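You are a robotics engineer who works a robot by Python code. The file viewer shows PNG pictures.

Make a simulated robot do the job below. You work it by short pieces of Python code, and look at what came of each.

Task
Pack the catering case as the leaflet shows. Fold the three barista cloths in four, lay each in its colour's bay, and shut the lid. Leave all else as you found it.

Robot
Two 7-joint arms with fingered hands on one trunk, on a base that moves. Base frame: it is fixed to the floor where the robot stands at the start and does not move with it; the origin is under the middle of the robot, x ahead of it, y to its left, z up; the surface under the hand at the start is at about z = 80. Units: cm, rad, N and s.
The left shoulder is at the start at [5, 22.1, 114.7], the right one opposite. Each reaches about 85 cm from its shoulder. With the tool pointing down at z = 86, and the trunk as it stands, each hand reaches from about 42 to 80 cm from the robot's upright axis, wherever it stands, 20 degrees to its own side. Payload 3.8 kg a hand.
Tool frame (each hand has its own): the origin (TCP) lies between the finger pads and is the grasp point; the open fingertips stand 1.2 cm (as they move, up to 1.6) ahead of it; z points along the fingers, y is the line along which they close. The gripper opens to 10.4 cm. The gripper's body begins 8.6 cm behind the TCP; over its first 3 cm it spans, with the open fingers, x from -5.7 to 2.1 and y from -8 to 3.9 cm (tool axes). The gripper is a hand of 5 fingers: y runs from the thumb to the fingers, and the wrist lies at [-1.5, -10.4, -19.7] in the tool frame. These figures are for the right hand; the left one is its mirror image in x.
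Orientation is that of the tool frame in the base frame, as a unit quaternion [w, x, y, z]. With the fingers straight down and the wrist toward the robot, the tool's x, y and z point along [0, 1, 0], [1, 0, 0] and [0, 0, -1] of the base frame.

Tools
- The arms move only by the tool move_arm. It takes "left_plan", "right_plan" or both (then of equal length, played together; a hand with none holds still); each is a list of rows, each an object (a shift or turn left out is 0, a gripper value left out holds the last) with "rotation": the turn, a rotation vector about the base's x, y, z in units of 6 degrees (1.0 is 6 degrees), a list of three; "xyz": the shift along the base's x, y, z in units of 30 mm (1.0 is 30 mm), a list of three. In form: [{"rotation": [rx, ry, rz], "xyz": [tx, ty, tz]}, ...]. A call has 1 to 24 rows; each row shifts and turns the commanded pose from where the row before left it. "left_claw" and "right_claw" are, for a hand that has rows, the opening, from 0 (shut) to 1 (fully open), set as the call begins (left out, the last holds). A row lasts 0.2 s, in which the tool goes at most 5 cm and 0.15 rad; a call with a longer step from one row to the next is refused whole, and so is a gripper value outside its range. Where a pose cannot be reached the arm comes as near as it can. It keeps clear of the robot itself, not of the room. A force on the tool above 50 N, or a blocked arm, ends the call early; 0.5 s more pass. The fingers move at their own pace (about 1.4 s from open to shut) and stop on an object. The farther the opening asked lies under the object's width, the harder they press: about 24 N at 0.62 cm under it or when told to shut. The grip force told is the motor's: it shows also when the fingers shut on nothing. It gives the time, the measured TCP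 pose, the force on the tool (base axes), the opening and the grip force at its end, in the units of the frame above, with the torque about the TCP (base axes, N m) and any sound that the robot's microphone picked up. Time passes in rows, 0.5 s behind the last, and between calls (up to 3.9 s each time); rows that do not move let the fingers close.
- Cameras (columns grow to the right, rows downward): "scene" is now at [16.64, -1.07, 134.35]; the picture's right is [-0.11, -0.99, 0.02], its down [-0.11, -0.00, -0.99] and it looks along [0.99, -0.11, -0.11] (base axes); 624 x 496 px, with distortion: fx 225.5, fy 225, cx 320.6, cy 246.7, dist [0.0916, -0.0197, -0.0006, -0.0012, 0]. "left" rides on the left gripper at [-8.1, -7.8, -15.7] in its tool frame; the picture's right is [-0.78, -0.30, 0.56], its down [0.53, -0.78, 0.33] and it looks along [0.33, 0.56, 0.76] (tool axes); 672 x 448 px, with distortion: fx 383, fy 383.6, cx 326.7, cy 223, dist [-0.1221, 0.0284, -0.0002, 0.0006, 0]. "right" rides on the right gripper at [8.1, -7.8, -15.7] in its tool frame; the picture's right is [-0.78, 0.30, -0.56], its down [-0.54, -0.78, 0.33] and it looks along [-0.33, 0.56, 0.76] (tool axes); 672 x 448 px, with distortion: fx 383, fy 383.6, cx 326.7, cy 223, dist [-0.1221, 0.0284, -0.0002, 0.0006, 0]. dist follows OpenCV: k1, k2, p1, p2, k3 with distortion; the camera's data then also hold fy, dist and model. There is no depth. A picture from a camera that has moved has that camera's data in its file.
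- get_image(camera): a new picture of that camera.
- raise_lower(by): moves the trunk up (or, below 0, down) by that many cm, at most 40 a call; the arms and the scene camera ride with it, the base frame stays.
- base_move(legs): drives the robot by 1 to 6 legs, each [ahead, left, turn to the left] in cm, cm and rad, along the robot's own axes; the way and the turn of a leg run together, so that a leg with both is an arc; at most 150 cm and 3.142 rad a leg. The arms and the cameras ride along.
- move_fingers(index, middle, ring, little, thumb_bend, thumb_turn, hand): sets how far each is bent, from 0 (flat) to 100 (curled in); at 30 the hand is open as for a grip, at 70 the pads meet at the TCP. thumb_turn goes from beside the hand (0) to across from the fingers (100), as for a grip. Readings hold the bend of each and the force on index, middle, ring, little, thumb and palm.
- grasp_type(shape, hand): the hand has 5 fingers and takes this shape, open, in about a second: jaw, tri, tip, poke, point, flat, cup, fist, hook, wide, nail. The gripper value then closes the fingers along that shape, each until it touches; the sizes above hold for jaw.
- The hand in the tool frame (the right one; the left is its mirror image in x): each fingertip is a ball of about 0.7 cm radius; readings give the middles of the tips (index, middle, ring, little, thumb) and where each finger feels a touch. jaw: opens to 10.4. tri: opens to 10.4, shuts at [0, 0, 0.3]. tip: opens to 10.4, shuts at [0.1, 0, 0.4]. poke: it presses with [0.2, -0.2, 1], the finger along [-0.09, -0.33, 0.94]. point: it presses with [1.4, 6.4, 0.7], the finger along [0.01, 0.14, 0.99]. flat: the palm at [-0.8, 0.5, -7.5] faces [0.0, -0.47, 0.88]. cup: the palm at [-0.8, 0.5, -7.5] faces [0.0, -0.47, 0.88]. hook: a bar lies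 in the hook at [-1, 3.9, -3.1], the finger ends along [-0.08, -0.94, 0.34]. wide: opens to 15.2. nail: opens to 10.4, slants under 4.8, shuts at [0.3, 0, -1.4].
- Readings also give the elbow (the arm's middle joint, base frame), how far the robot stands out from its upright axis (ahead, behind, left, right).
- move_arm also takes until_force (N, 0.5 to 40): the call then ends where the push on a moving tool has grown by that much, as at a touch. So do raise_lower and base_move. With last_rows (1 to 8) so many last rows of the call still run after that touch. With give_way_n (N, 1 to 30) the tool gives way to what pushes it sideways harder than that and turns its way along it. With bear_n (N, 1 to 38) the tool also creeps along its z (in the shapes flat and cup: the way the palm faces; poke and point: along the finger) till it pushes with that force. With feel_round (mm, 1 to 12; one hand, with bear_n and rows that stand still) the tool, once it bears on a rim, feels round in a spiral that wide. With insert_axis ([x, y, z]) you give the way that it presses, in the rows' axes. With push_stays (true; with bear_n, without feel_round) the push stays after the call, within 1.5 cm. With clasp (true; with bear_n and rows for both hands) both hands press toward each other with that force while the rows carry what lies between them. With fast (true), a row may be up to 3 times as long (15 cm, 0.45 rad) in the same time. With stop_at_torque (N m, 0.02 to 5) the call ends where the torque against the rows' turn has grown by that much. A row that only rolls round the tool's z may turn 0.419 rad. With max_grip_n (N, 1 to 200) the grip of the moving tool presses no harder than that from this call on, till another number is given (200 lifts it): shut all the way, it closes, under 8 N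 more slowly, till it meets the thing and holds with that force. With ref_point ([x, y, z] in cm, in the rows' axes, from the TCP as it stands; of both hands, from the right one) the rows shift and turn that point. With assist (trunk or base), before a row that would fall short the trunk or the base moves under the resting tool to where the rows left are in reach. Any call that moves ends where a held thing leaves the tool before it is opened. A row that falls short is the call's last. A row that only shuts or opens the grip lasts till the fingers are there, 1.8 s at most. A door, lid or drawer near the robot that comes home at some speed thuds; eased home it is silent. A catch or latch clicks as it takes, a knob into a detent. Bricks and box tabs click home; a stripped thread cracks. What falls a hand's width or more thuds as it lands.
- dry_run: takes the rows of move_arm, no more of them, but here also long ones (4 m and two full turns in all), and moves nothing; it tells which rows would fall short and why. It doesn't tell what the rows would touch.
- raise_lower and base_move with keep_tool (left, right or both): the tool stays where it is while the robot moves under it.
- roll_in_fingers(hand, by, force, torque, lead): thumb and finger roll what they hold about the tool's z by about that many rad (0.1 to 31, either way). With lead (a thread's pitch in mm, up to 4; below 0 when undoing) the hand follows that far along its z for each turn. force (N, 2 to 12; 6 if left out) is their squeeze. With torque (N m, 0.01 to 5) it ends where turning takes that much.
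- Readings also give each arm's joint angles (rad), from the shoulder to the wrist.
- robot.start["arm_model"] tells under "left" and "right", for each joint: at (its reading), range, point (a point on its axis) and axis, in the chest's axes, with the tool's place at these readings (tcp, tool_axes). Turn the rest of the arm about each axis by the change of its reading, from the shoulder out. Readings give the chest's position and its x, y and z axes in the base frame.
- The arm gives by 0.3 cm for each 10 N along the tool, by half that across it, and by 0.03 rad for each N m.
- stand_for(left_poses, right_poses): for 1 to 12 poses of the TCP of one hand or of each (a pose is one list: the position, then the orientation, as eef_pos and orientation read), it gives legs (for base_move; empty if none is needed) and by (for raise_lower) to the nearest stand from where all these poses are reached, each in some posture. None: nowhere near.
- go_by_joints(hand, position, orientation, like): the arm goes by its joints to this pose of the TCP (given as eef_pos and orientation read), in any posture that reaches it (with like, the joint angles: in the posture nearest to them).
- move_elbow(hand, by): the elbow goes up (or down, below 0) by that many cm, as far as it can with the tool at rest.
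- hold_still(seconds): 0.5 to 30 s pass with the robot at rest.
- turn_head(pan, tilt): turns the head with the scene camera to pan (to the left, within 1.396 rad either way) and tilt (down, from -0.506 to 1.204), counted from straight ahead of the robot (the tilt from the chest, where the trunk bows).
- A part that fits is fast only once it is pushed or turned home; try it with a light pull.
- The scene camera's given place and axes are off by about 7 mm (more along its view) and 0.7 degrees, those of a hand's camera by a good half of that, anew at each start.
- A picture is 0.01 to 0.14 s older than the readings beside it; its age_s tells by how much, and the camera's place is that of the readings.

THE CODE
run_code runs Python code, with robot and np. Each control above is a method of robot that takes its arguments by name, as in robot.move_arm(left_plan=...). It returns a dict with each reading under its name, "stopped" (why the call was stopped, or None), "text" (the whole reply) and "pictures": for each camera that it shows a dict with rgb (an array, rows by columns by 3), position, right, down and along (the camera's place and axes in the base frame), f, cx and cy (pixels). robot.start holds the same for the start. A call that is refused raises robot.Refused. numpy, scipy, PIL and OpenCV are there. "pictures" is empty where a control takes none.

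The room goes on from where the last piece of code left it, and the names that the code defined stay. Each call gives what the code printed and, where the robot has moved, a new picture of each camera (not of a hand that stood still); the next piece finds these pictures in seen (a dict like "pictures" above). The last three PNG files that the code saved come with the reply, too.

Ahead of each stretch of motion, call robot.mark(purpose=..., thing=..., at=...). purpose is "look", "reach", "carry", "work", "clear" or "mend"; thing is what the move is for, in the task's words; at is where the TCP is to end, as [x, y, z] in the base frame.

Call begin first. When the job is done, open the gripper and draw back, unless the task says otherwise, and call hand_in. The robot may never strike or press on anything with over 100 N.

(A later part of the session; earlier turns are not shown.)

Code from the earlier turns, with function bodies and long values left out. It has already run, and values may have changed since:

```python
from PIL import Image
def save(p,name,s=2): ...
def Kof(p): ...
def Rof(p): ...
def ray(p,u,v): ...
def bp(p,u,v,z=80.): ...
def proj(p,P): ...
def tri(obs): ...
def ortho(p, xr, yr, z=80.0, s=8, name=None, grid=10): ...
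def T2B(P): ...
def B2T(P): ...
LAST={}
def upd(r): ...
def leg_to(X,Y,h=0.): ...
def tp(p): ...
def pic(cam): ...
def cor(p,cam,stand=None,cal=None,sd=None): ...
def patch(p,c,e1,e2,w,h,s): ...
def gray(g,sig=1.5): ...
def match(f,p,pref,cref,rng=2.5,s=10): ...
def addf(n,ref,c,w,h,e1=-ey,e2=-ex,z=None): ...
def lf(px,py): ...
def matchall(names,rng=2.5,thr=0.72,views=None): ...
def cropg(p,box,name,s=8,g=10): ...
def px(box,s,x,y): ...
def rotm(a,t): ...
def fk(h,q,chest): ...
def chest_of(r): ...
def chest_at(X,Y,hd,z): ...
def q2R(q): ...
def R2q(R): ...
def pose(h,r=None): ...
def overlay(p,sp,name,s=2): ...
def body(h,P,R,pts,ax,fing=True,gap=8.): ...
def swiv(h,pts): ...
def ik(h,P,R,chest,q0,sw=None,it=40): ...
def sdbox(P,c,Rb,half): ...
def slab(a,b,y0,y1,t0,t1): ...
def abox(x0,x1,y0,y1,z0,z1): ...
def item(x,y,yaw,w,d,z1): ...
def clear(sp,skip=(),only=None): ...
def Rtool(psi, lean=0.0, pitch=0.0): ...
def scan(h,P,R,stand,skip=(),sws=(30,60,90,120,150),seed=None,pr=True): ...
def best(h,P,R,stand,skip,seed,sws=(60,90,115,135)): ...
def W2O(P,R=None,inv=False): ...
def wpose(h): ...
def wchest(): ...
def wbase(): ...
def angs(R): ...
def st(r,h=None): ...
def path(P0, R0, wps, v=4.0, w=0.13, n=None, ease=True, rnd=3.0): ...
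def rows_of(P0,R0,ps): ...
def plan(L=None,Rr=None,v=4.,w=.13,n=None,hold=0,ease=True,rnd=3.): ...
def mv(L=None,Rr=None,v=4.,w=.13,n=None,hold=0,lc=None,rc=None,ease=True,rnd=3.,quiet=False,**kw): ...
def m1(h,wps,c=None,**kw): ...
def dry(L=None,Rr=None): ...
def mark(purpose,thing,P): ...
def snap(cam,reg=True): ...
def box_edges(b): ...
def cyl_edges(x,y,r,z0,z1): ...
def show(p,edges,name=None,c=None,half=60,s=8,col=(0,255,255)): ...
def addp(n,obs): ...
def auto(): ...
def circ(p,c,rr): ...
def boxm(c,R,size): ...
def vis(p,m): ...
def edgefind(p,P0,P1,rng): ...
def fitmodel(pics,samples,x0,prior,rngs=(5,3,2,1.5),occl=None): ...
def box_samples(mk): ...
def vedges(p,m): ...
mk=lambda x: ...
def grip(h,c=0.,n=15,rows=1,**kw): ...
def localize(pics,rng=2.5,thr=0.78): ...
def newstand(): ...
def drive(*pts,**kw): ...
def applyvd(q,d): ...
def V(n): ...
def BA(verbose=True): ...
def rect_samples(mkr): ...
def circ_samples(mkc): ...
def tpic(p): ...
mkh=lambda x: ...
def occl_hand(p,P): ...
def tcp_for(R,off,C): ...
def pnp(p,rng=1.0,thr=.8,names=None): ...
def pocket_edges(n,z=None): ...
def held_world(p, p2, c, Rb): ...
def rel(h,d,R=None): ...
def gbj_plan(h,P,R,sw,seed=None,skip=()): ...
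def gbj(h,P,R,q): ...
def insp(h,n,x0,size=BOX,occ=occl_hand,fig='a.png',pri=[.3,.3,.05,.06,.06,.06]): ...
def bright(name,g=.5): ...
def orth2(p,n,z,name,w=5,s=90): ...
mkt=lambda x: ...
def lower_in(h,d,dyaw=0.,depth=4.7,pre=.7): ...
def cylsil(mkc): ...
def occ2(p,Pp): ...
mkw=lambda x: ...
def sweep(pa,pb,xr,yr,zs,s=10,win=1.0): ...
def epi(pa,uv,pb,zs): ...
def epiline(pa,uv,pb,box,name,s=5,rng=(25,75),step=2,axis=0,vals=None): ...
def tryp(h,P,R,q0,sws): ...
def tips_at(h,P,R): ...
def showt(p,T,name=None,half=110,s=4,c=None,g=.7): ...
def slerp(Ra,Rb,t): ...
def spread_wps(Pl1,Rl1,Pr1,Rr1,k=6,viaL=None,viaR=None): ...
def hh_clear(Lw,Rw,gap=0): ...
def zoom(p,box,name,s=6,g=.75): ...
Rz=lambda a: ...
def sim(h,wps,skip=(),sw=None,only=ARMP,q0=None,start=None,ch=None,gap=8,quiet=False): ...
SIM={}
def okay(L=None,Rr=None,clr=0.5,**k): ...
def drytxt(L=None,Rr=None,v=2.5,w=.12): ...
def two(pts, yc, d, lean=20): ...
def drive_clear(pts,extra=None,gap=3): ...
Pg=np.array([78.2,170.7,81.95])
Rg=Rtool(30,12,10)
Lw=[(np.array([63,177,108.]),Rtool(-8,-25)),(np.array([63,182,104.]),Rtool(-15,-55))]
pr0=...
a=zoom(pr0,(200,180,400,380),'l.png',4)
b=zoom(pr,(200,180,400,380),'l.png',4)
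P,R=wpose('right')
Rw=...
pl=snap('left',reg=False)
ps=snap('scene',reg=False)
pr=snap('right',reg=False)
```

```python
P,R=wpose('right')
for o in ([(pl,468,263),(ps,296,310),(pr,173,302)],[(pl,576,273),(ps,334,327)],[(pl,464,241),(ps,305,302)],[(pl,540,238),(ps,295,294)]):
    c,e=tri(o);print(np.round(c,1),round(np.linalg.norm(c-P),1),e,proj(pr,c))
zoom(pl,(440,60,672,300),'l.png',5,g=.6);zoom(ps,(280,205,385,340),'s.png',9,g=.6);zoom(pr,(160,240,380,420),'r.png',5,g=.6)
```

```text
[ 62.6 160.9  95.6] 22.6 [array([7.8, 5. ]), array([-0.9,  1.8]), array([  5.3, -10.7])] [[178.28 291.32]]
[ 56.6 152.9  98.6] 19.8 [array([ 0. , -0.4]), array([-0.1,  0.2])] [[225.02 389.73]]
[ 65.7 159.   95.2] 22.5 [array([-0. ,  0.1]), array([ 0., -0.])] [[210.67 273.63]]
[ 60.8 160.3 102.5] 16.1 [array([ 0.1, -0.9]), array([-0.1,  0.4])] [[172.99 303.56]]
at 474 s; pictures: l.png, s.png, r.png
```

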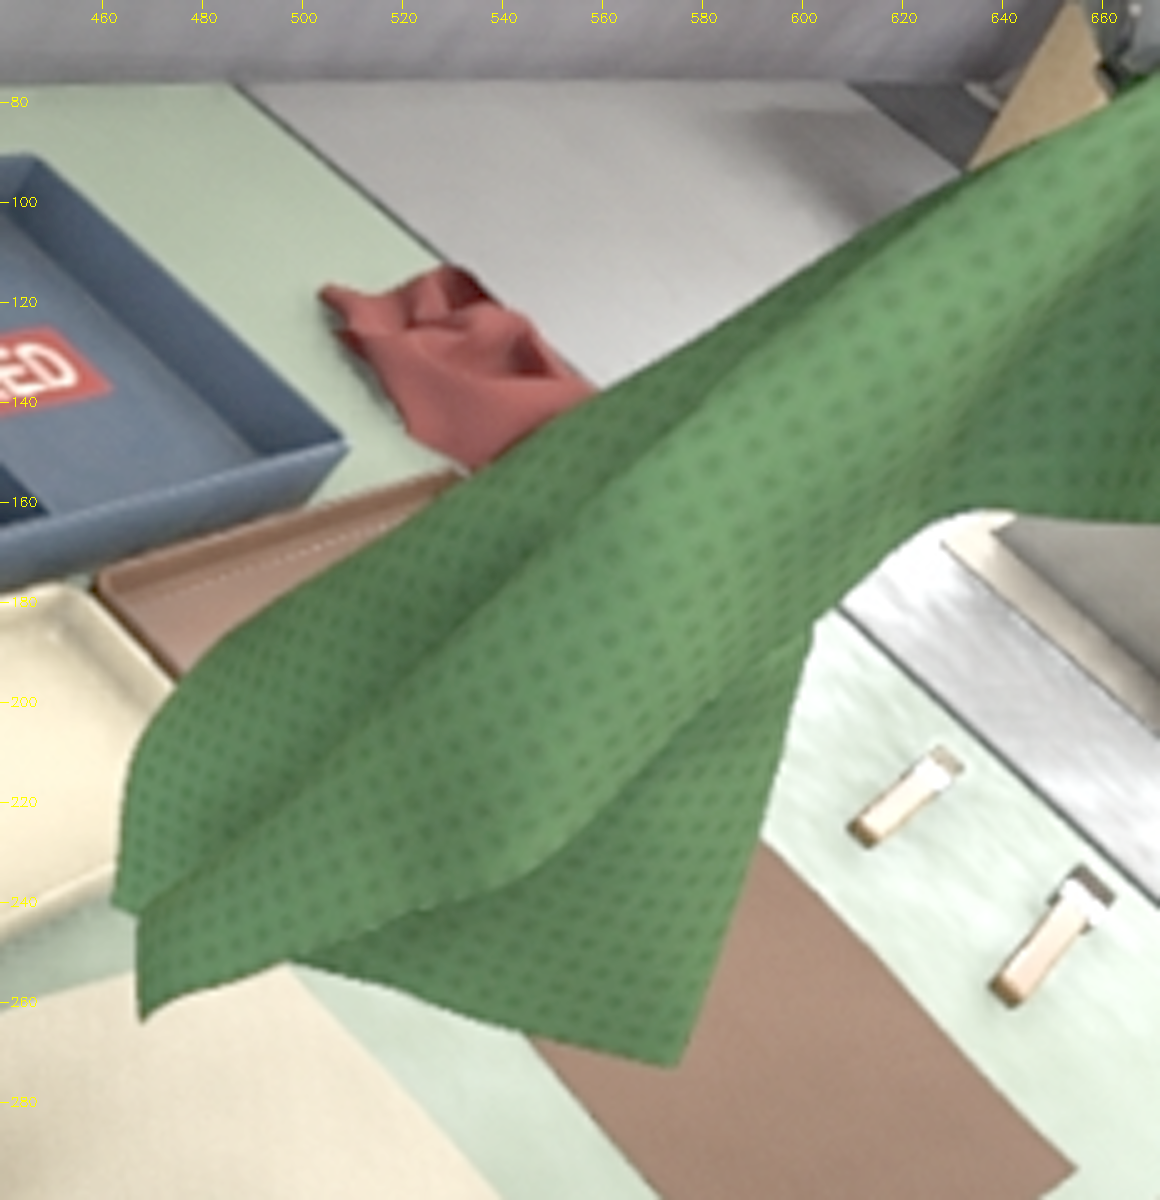

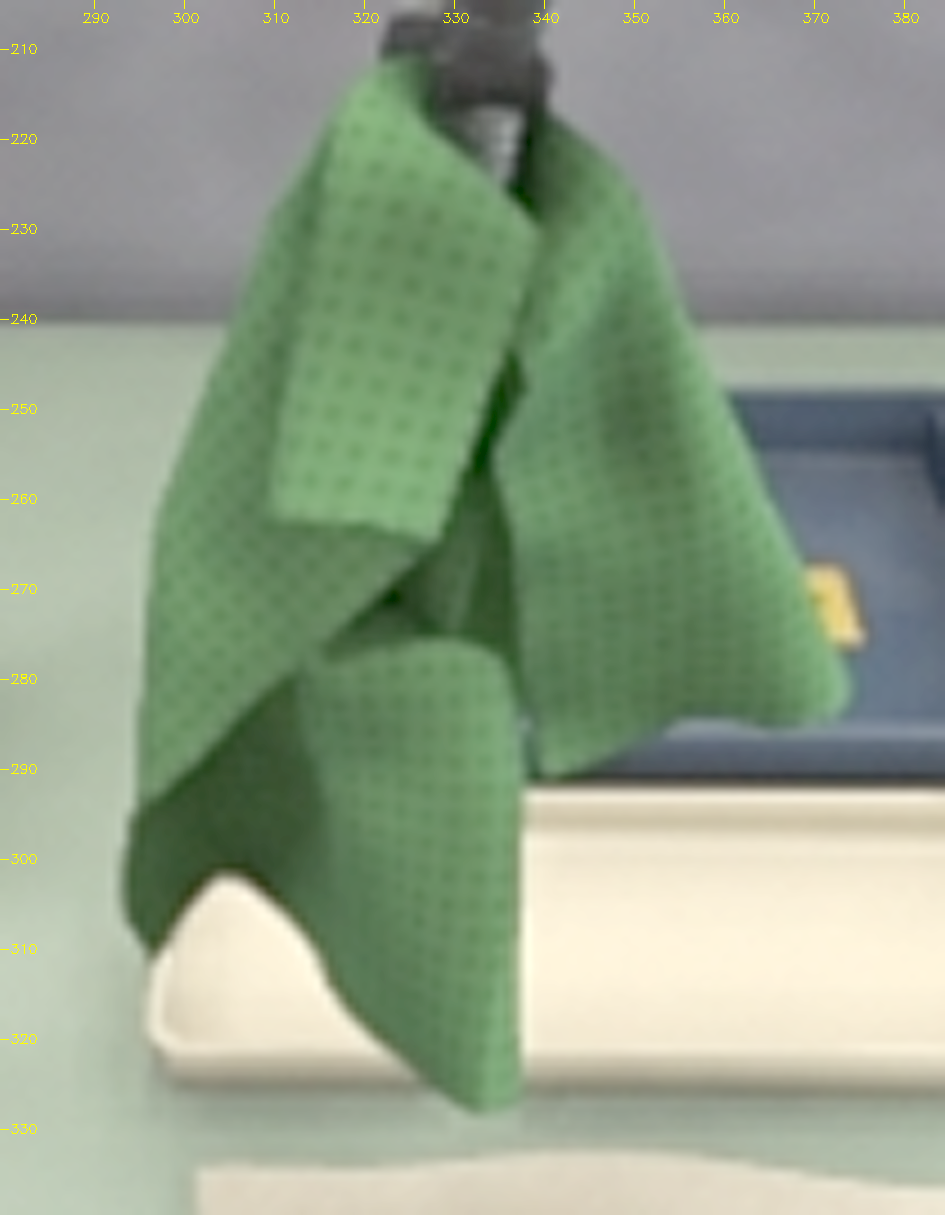

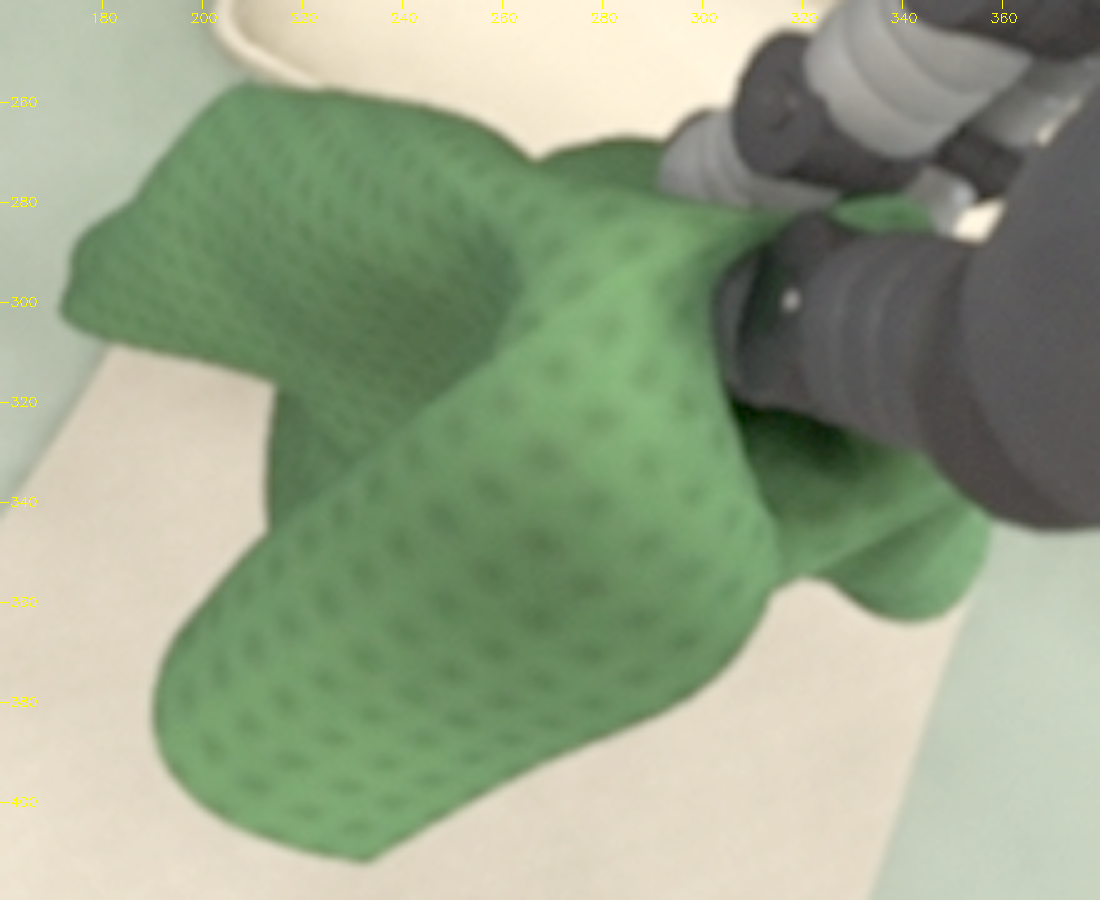

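```python
c,e=tri([(pl,468,263),(ps,296.3,310)]);print(c,e)
Rl=Rtool(42,-90);Pq=c+[0,0,1.6]+1.5*Rl[:,2];print(Pq)
Lw=[(np.array([60,172,99.]),Rtool(15,-80)),(Pq-6*Rl[:,2],Rl)]
if okay(Lw+[(Pq,Rl)],None,gap=4):
    mark('reach','corner of the green cloth',Pq)
    r=m1('left',Lw,v=3,c=.36)
pl=snap('left',reg=False);ps=snap('scene',reg=False);pr=snap('right',reg=False)
T=tips_at('left',Pq,Rl)
showt(pl,T,'l.png',half=110,s=4);a=showt(ps,T,None,half=40,s=10);b=showt(pr,T,None,half=80,s=5);Image.fromarray(np.hstack([a,b])).save('a.png')
```

```text
[ 63.46 160.76  95.1 ] [array([-0. ,  0.1]), array([ 0. , -0.1])]
[ 64.46 159.64  96.7 ]
sim left worst (6.7, 'hand', 'yellow', array([ 62.7, 180.8, 103.5])) err 0.01 margin 0.16 min|q6| 0.2 q [-0.3  -0.25 -0.2   2.1   0.42 -0.23  0.86] sw -24
t 476.5 stopped: None | base [ 15.04 154.98   0.  ] chest [ 15.1 155.1 119.8]
  left [ 60.29 164.11  96.82] [42.2 89.8  0.2] F [-0.7  0.1  1.6] gap 3.79 grip 0.1 ff [0.0, 0.0, 0.0, 0.0, 0.0, 0.0] 
     q [-0.44 -0.06 -0.17  2.25  0.41 -0.19  1.03] sw -12 clr (10.7, 'wrist', 'table')
  > left joints allow a turn about the tool's z of: [5.236, 0.0]
  > stops so far: 1
at 477 s; pictures: scene, left, l.png, a.png
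```

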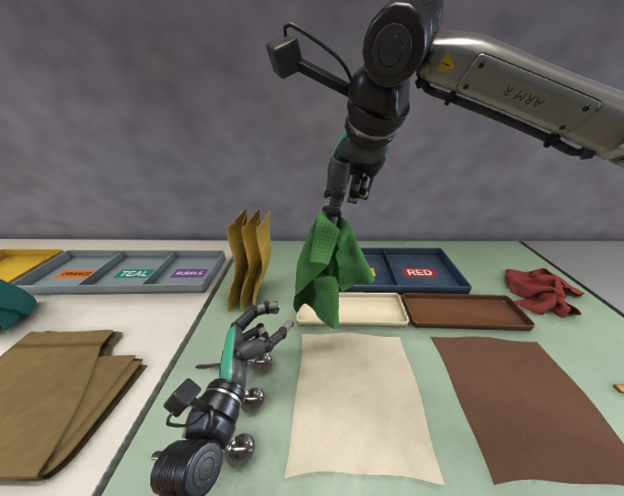

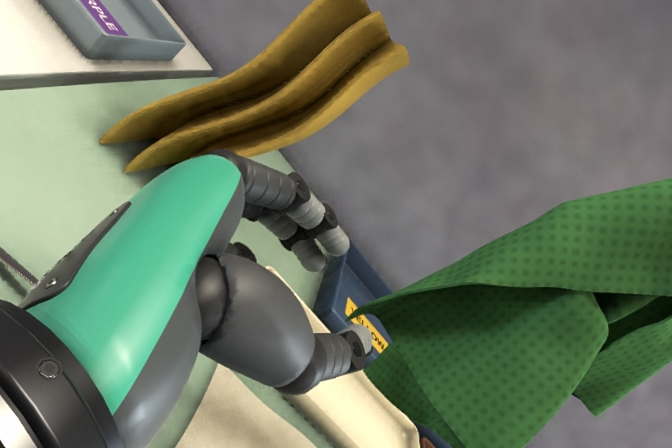

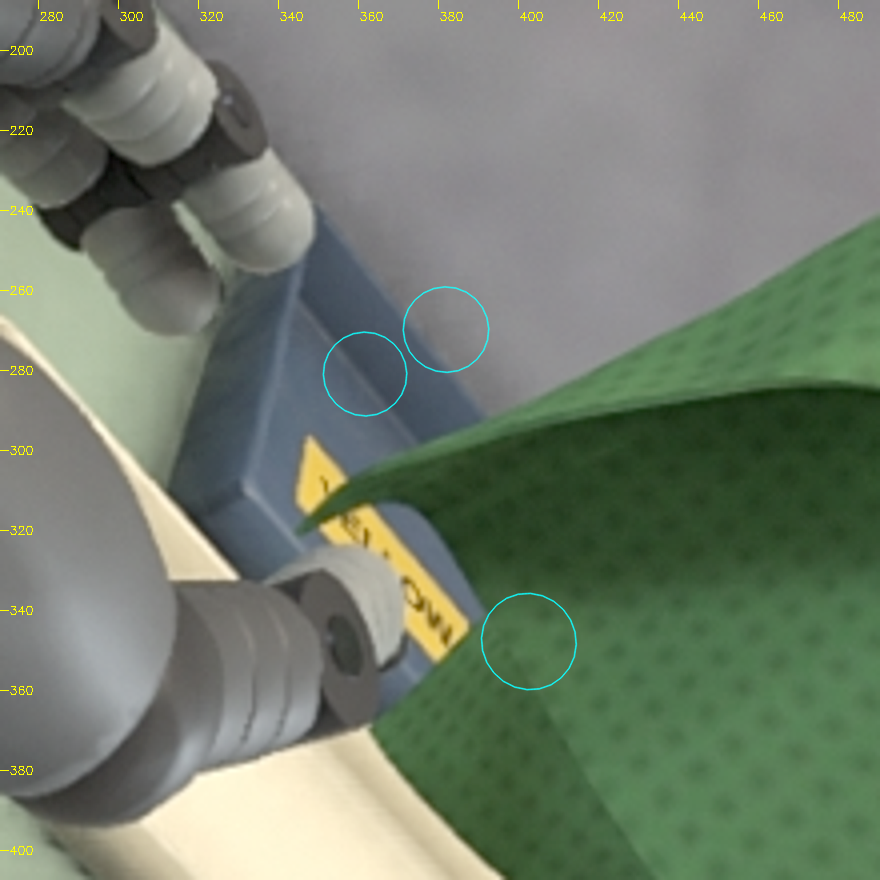

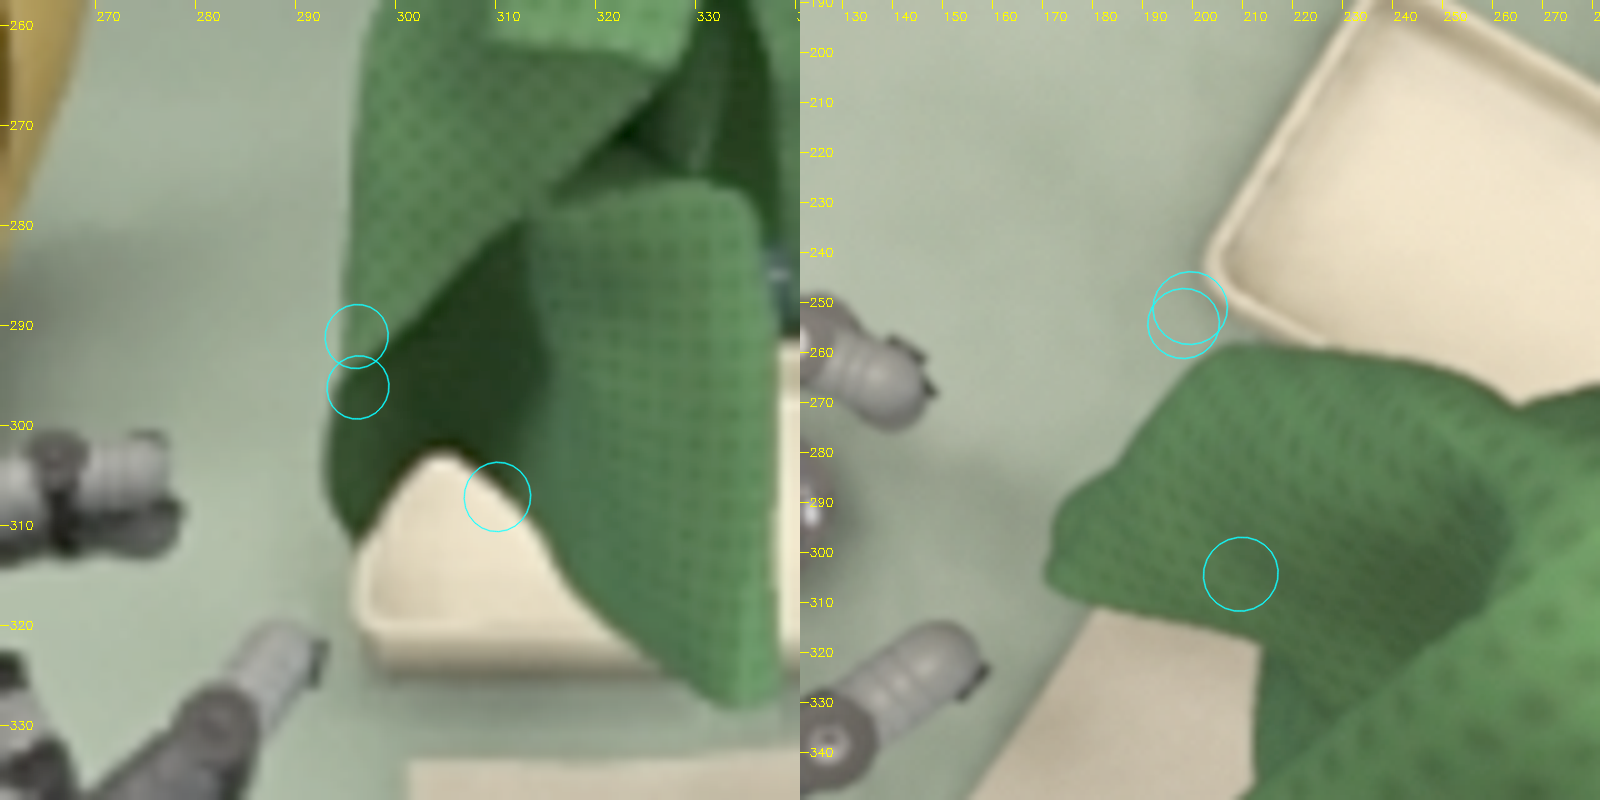

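```python
print(tri([(pl,345,320),(ps,296.3,310)]))
Pq=np.array([64.3,159.7,96.55])
r=m1('left',[(Pq,Rl)],v=2.0)
r=grip('left',n=20,rows=3)
pl=snap('left',reg=False);ps=snap('scene',reg=False);pr=snap('right',reg=False)
zoom(pl,(270,220,470,400),'l.png',5,g=.6);a=zoom(ps,(260,260,350,340),'a.png',9,g=.6);b=zoom(pr,(140,220,300,364),'a.png',5,g=.6);Image.fromarray(np.hstack([a,b])).save('a.png')
```

```text
(array([ 63.64, 160.76,  94.63]), [array([ 0.3, -1.6]), array([0.2, 0.4])])
t 479.2 stopped: None | base [ 15.04 154.98   0.  ] chest [ 15.1 155.  119.8]
  left [ 64.46 159.72  96.54] [41.9 89.9  0.1] F [-0.2  0.8 -0.4] gap 3.79 grip 0.0 ff [0.0, 0.1, 0.1, 0.0, 0.1, 0.0] 
     q [-0.17  0.18 -0.4   2.1  -0.82 -0.32  2.42] sw 4 clr (9.9, 'wrist', 'table')
  > left joints allow a turn about the tool's z of: [0.175, -2.443]
  > stops so far: 1
t 481.6 stopped: None | base [ 15.04 154.98   0.  ] chest [ 15.1 155.1 119.8]
  left [ 64.43 159.74  96.52] [41.9 89.9  0.1] F [ 0.6 -0.6  0.4] gap 0.0 grip 18.1 ff [0.0, 0.0, 0.1, 0.0, 0.0, 0.0] 
     q [-0.17  0.18 -0.4   2.1  -0.82 -0.32  2.42] sw 4 clr (10.0, 'wrist', 'table')
  > left joints allow a turn about the tool's z of: [0.175, -2.443]
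  > stops so far: 1
  tips [[-1.01, 0.24, 0.39], [0.78, 0.27, 0.64], [2.5, -0.7, -5.52], [3.74, -0.76, -6.17], [0.02, -0.9, 0.34]]
at 483 s; pictures: scene, left, l.png, a.png
```

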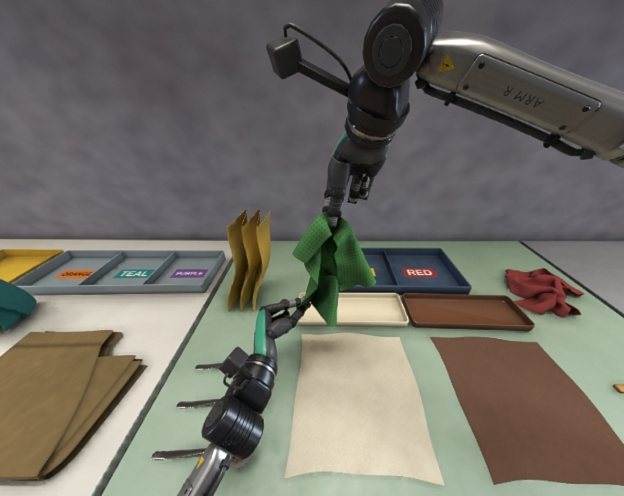

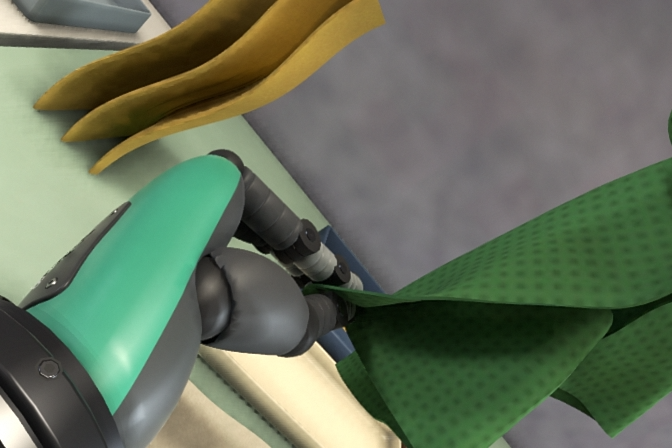

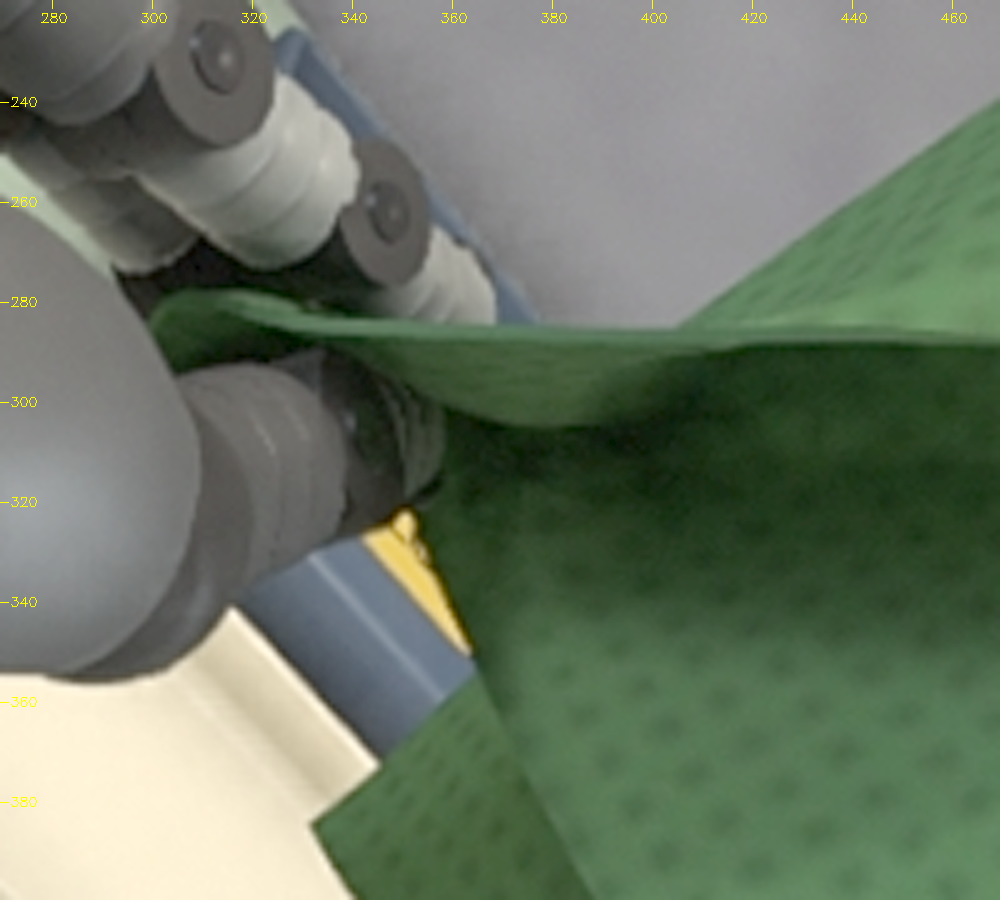

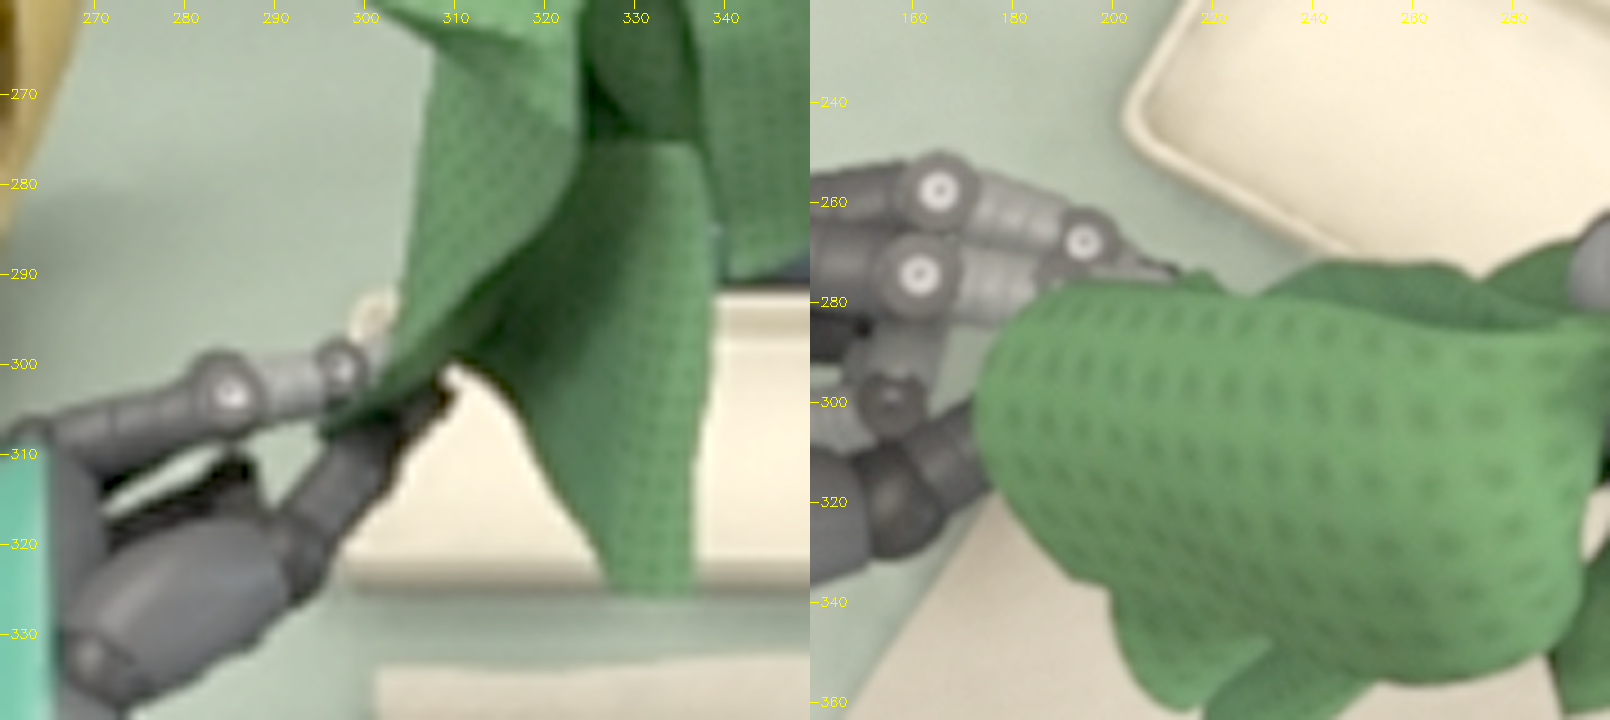

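```python
ch0=wchest();ch=(ch0[0]+[0,0,6],ch0[1]);PL,RL=wpose('left');PR,RR=wpose('right');up=np.array([0,0,6.])
Lw=[(np.array([64,163,107.]),Rtool(25,-65,0)),(np.array([64,165,114.]),Rtool(10,-25,0)),(np.array([64,162,121.5]),Rtool(0,18,0))]
Rw=[(np.array([63.5,151,120.]),Rtool(0,20,-5)),(np.array([63,147,114.]),Rtool(0,35,0)),(np.array([63,149,107.]),Rtool(0,50,0))]
sim('left',Lw,ch=ch,start=(PL+up,RL));sim('right',Rw,ch=ch,start=(PR+up,RR))
print(drytxt([(p-up,R_) for p,R_ in Lw],[(p-up,R_) for p,R_ in Rw],v=3,w=.14))
hh_clear([(p-up,R_) for p,R_ in Lw],[(p-up,R_) for p,R_ in Rw])
```

```text
sim left worst (10.6, 'hand', 'yellow', array([ 64. , 163. , 107.2])) err 0.01 margin 0.0 min|q6| 0.45 q [ 1.73  0.43 -1.2   1.82  0.97 -2.01  1.01] sw 80
sim right worst (25.0, 'hand', 'trayC', array([ 63., 149., 107.])) err 0.0 margin 0.31 min|q6| 0.55 q [ 1.2   1.17 -1.29  2.18 -2.12  0.55 -1.66] sw 84
every row is in reach
hand-hand (np.float64(7.7), 'cam', 'cam', 24) dist 16.4 20.4
at 488 s; pictures: scene
```

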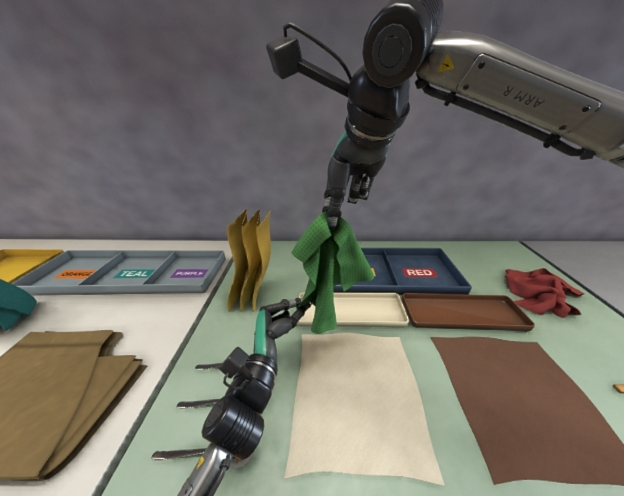

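```python
mark('work','green cloth: hang it from its corner',[65,162,121.5])
r=upd(robot.raise_lower(by=6));st(r)
Lw=[(np.array([64.5,163,107.]),Rtool(25,-65,0)),(np.array([65,165,114.]),Rtool(10,-25,0)),(np.array([65,162,121.5]),Rtool(0,16,0))]
Rw=[(np.array([64,151,120.]),Rtool(0,20,-5)),(np.array([64,147,114.]),Rtool(0,35,0)),(np.array([64.5,149,107.]),Rtool(0,50,0))]
t=drytxt(Lw,Rw,v=3,w=.14);print(t)
if 'every row' in t:
    r=mv(L=Lw,Rr=Rw,v=2.6,w=.12)
    if r['stopped'] is None and 'out of reach' not in r['text']:
        r=m1('right',[(np.array([64.5,148,106.5]),Rtool(0,51,0)),(np.array([64,141,103.]),Rtool(0,62,0))],c=.42,v=1.3,hold=2)
```

```text
t 490.4 stopped: None | base [ 15.04 154.98   0.  ] chest [ 13.5 155.1 126. ]
  left [ 64.32 159.73 102.21] [41.8 89.9  0. ] F [-0.8  0.   0.6] gap 0.0 grip 20.0 ff [0.0, 0.0, 0.0, 0.0, 0.0, 0.0] 
     q [-0.17  0.18 -0.4   2.05 -0.81 -0.32  2.44] sw 6 clr (13.4, 'hand', 'yellow')
  right [ 63.82 153.89 122.94] [  2.  -10.2 -10. ] F [-0.1 -0.8 -0.7] gap 0.0 grip 20.0 ff [0.0, 0.1, 0.0, 0.0, 0.0, 0.0] 
     q [ 1.78  0.52 -1.26  1.67 -1.75  1.61 -1.96] sw 82 clr (30.1, 'hand', 'yellow')
  > stops so far: 1
every row is in reach
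t 495.4 stopped: None | base [ 15.04 154.98   0.  ] chest [ 13.5 155.  126.2]
  left [ 64.92 161.96 121.66] [  0.3 -16.1   0. ] F [-0.7 -0.9 -0.8] gap 0.0 grip 20.0 ff [0.0, 0.0, 0.1, 0.0, 0.0, 0.0] 
     q [ 1.75  0.45 -1.3   1.74  1.03 -1.88  1.02] sw 84 clr (23.7, 'hand', 'yellow')
  right [ 64.67 148.97 107.19] [ -0.2 -49.8  -0.2] F [-0.5  0.2 -1. ] gap 0.0 grip 19.9 ff [0.1, 0.1, 0.1, 0.1, 0.0, 0.0] 
     q [ 1.12  1.09 -1.24  2.05 -2.04  0.56 -1.77] sw 81 clr (24.9, 'hand', 'trayC')
  > left joints allow a turn about the tool's z of: [2.269, -1.745]
  > right joints allow a turn about the tool's z of: [5.76, -0.175]
  > stops so far: 1
t 498.0 stopped: None | base [ 15.04 154.98   0.  ] chest [ 13.5 155.  126.2]
  right [ 64.12 141.2  103.04] [  0.1 -62.   -0.1] F [-0.2 -0.2  1. ] gap 4.32 grip 0.1 ff [0.0, 0.1, 0.0, 0.0, 0.0, 0.0] 
     q [ 0.8   1.27 -1.11  1.93 -1.05  0.27 -2.78] sw 88 clr (19.5, 'hand', 'trayC')
  > right joints allow a turn about the tool's z of: [0.0, 0.0]
  > stops so far: 1
at 498 s; pictures: scene, right, left
```

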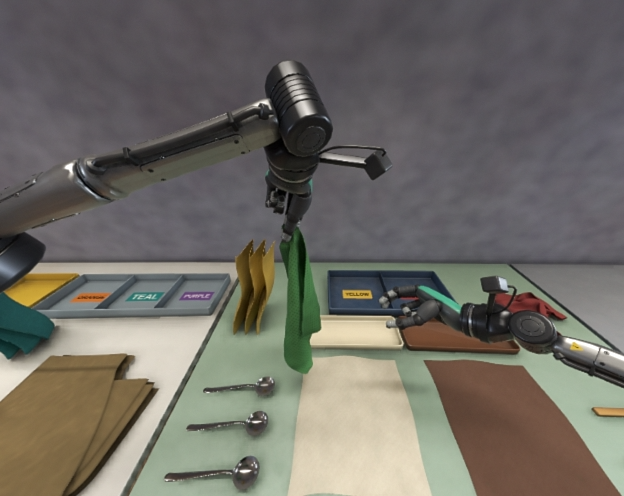

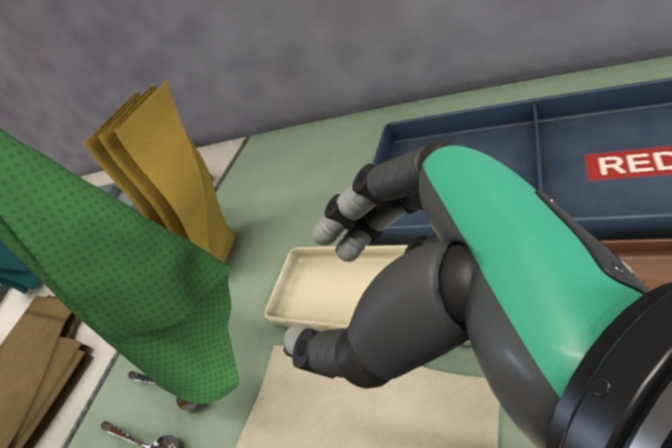

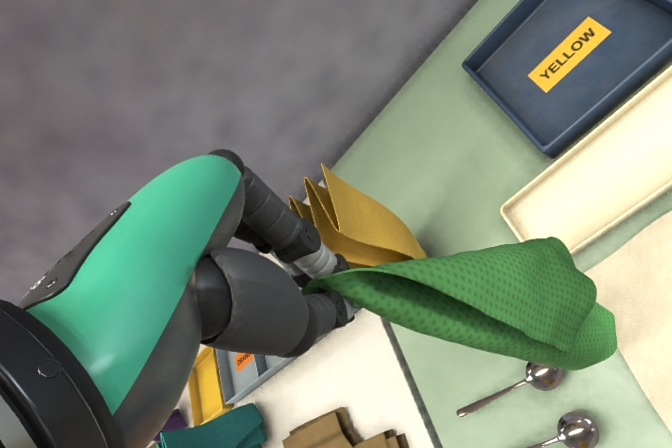

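```python
pl=snap('left',reg=False);ps=snap('scene',reg=False);pr=snap('right',reg=False)
zoom(ps,(220,190,370,370),'s.png',6,g=.6);zoom(pl,(300,120,672,448),'l.png',3,g=.6);zoom(pr,(0,80,400,448),'r.png',3,g=.6)
```

```text
at 502 s; pictures: s.png, l.png, r.png
```

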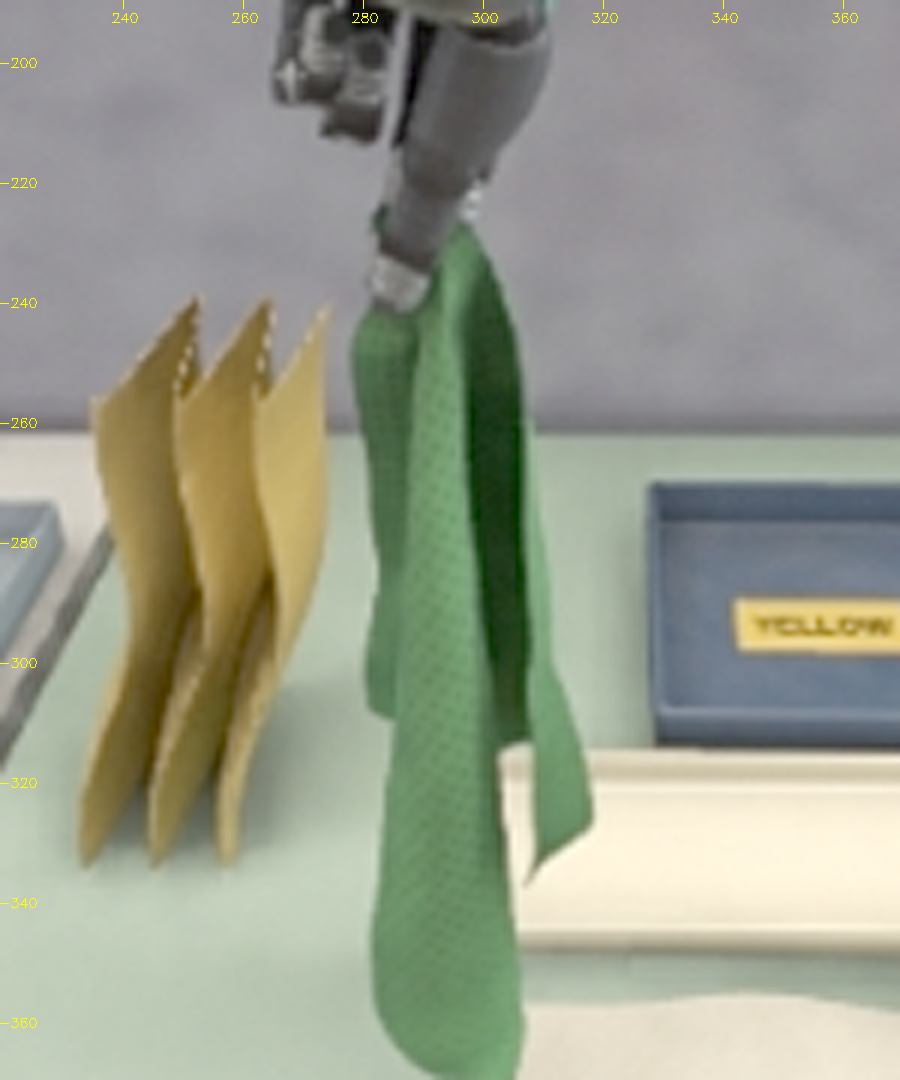

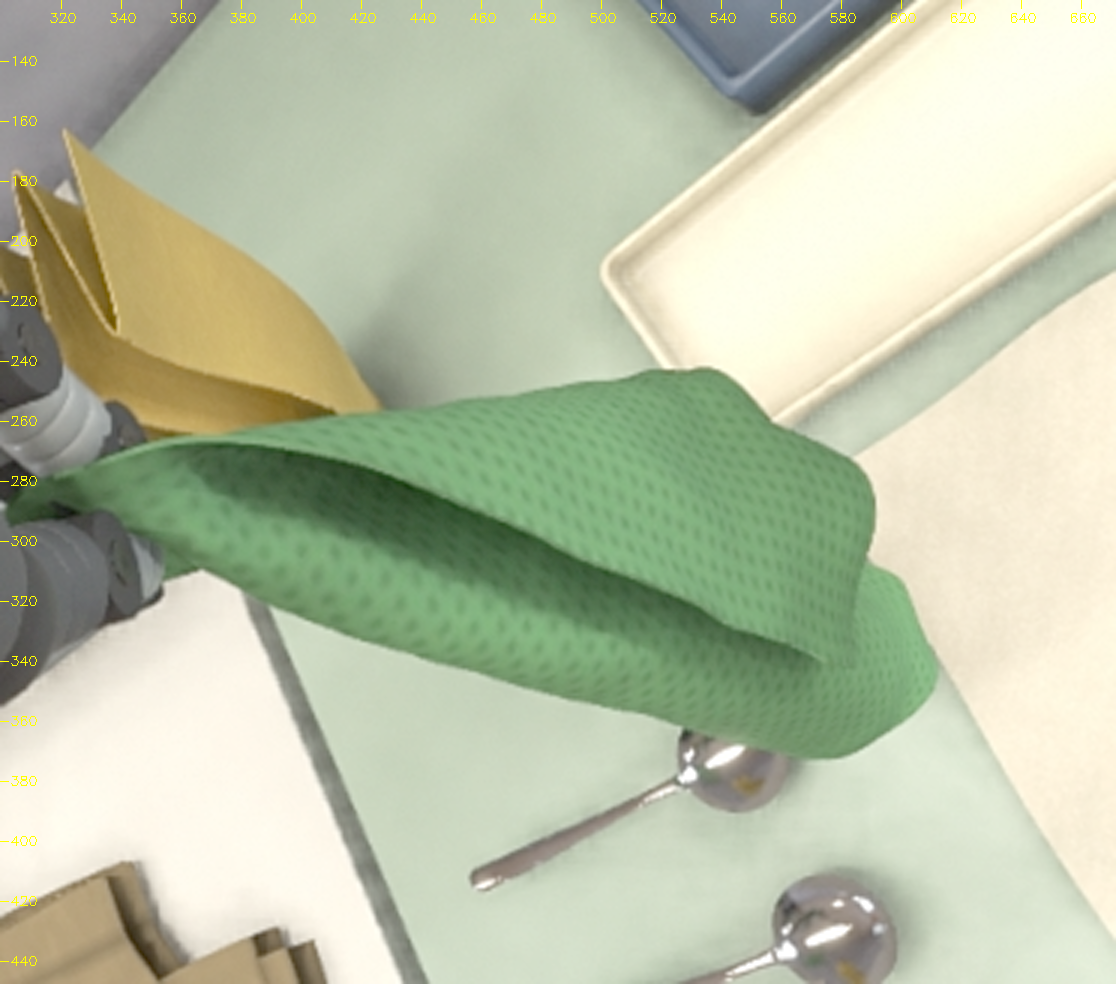

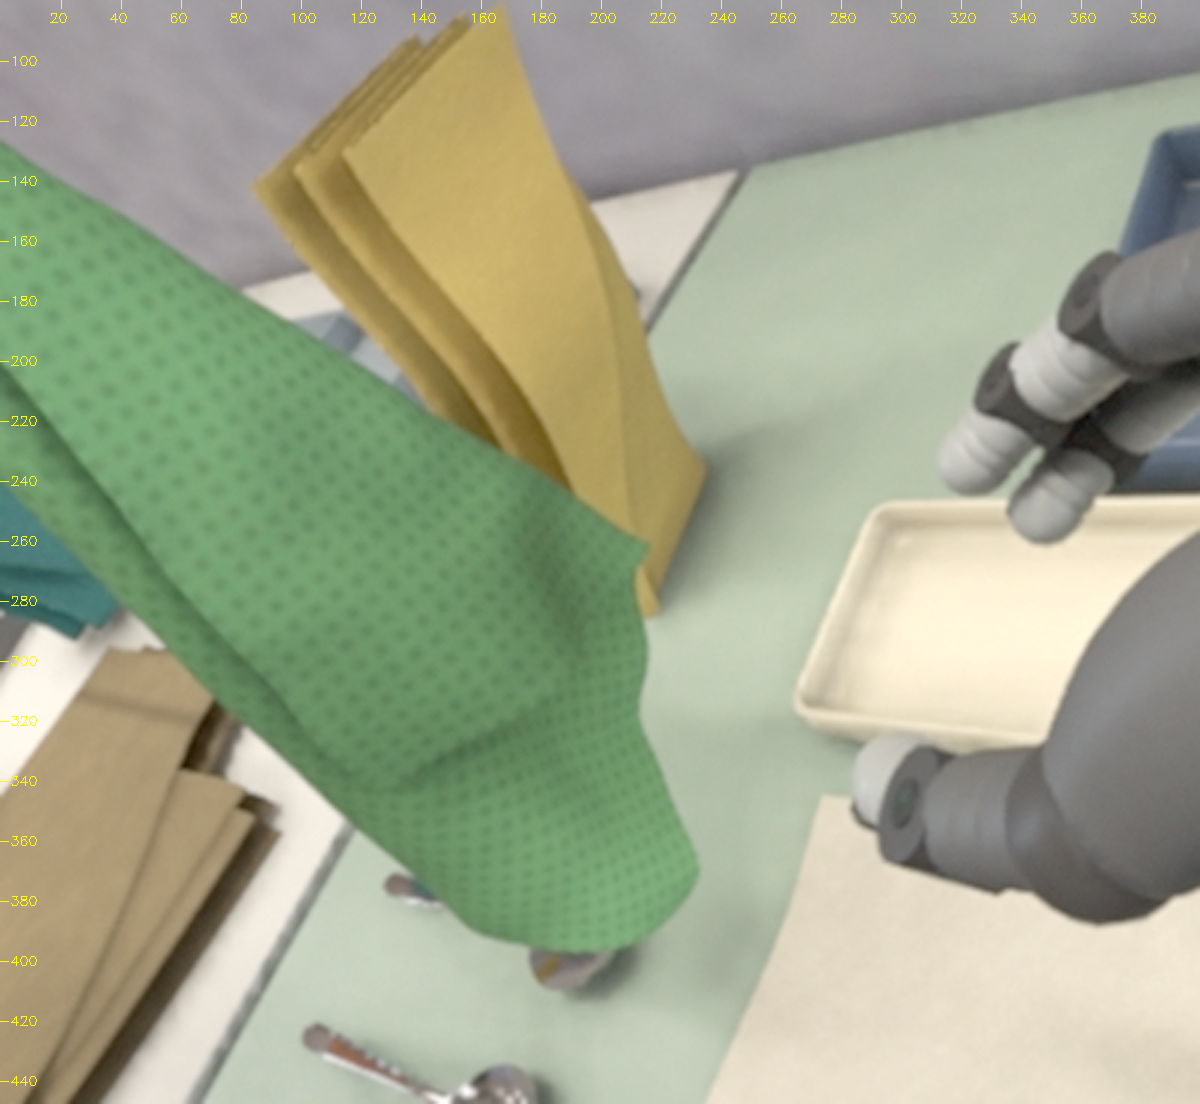

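```python
PL,RL=wpose('left')
c,e=tri([(pl,573,341),(ps,307,337)]);print(c,e,proj(pr,c),np.linalg.norm(c-PL))
print(tri([(pl,586,311),(ps,318,326)]),tri([(pl,540,329),(ps,308.5,315)]), tri([(ps,281,307),(pr,215,262)]))
for a in (40,60,80):
    ca=PL+Rz(a)@(c-PL)
    sim('left',[(PL,Rz(a)@RL)],quiet=True);print('holder',a,np.round(ca,1),SIM['left']['margin'],SIM['left']['err'])
    for psi in (a-100,a-85):
        for ln in (60,80):
            Rr1=Rtool(psi,ln);Pt=ca+1.5*Rr1[:,2]+[0,0,1]
            Rw=[(Pt-6*Rr1[:,2],Rr1),(Pt,Rr1),(Pt+[0,-6,7],Rtool(psi/2,(ln+20)/2)),(np.array([65,144,114.]),Rtool(0,20))]
            print(psi,ln,end=' ');sim('right',Rw);print('    ',drytxt(None,Rw,v=5,w=.2)[:130])
```

```text
[ 59.99 158.76  99.55] [array([ 6.4, -1.3]), array([-2.1, -0.9])] [[131.37 340.97]] 22.88254646176962
(array([ 61.33, 156.34, 101.29]), [array([ 5.2, -1.3]), array([-1.6, -0.6])]) (array([ 61.18, 158.57, 105.02]), [array([10.5, -1.8]), array([-3.1, -1.6])]) (array([ 74.83, 166.97,  90.8 ]), [array([0.7, 4.8]), array([ -2.9, -10.7])])
holder 40 [ 63.2 156.3  99.6] 0.0 0.00037486393687978357
-60 60 sim right worst (14.6, 'hand', 'table', array([ 63.8, 156.6, 100.3])) err 9.15 margin 0.0 min|q6| 0.12 q [ 0.74  0.38 -0.29  2.04 -2.49  1.8  -2.4 ] sw 28
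     right hand would fall short: row 11, 12, 13, 14, 15 (row 11: joint 3, 7 at its end (1 is at the shoulder); short by 2.2 cm and 0.1
-60 80 sim right worst (16.6, 'hand', 'table', array([ 64. , 156.7, 100.5])) err 27.62 margin 0.0 min|q6| 0.06 q [ 2.97 -0.4  -2.57  2.46  0.76  0.06 -3.  ] sw -168
     right hand would fall short: row 13, 14, 15, 16, 17 (row 13: joint 3, 7 at its end (1 is at the shoulder); short by 2.5 cm and 0.1
-45 60 sim right worst (16.1, 'hand', 'table', array([ 63.9, 156.8, 100.3])) err 5.94 margin 0.0 min|q6| 0.12 q [ 0.75  0.41 -0.31  2.04 -2.47  1.78 -2.38] sw 29
     right hand would fall short: row 9, 10, 11, 12, 13 (row 9: joint 3, 7 at its end (1 is at the shoulder); short by 2.0 cm and 0.105
-45 80 sim right worst (16.6, 'hand', 'table', array([ 63.4, 156.5, 100.5])) err 7.21 margin 0.0 min|q6| 0.1 q [ 2.55  0.79 -2.46  2.04 -1.59  0.61 -1.81] sw 124
     right hand would fall short: row 10, 11, 12, 13, 14 (row 10: joint 3, 7 at its end (1 is at the shoulder); short by 1.7 cm and 0.1
holder 60 [ 65.2 156.1  99.6] 0.0 0.0005163169891696221
-40 60 sim right worst (15.8, 'hand', 'trayC', array([ 65.7, 156.5, 100.3])) err 5.03 margin 0.0 min|q6| 0.12 q [ 0.73  0.33 -0.26  2.04 -2.54  1.83 -2.44] sw 24
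     right hand would fall short: row 8, 9, 10, 11, 12 (row 8: joint 3, 7 at its end (1 is at the shoulder); short by 1.9 cm and 0.105 
-40 80 sim right worst (16.2, 'hand', 'trayC', array([ 66. , 156.7, 100.6])) err 6.72 margin 0.0 min|q6| 0.11 q [ 2.62  0.72 -2.56  2.04 -1.53  0.53 -1.81] sw 130
     right hand would fall short: row 10, 11, 12, 13, 14 (row 10: joint 3, 7 at its end (1 is at the shoulder); short by 2.0 cm and 0.1
-25 60 sim right worst (16.4, 'elbow', 'table', array([ 65.6, 149.6, 108.4])) err 3.19 margin 0.0 min|q6| 0.12 q [ 0.7   0.19 -0.18  2.04 -2.66  1.89 -2.55] sw 15
     right hand would fall short: row 6, 7, 8, 9, 10 (row 6: joint 3, 7 at its end (1 is at the shoulder); short by 1.0 cm and 0.052 ra
-25 80 sim right worst (15.8, 'hand', 'trayC', array([ 65.2, 156. , 100.6])) err 11.08 margin 0.0 min|q6| 0.09 q [ 2.62  0.72 -2.56  2.04 -1.53  0.53 -1.81] sw 130
     every row is in reach
holder 80 [ 67.2 156.5  99.6] 0.0 0.003926674313304762
-20 60 sim right worst (16.8, 'hand', 'trayC', array([ 67.5, 157. , 100.4])) err 0.42 margin 0.0 min|q6| 0.15 q [ 0.83  0.59 -0.45  2.04 -2.32  1.66 -2.25] sw 42
     right hand would fall short: row 6, 7, 8, 9, 10 (row 6: joint 3, 7 at its end (1 is at the shoulder); short by 1.0 cm and 0.052 ra
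-20 80 sim right worst (14.9, 'hand', 'trayC', array([ 67.6, 157.3, 100.6])) err 7.38 margin 0.0 min|q6| 0.1 q [ 2.62  0.72 -2.56  2.04 -1.53  0.52 -1.81] sw 130
     every row is in reach
-5 60 sim right worst (16.8, 'hand', 'trayC', array([ 67.3, 157.1, 100.4])) err 0.02 margin 0.3 min|q6| 0.17 q [ 1.44  1.   -1.2   2.04 -1.97  1.22 -1.97] sw 79
     every row is in reach
-5 80 sim right worst (14.6, 'hand', 'trayC', array([ 67.2, 156.5, 100.6])) err 9.44 margin 0.0 min|q6| 0.01 q [ 2.62  0.72 -2.56  2.04 -1.53  0.52 -1.81] sw 130
     every row is in reach
at 502 s; pictures: scene
```

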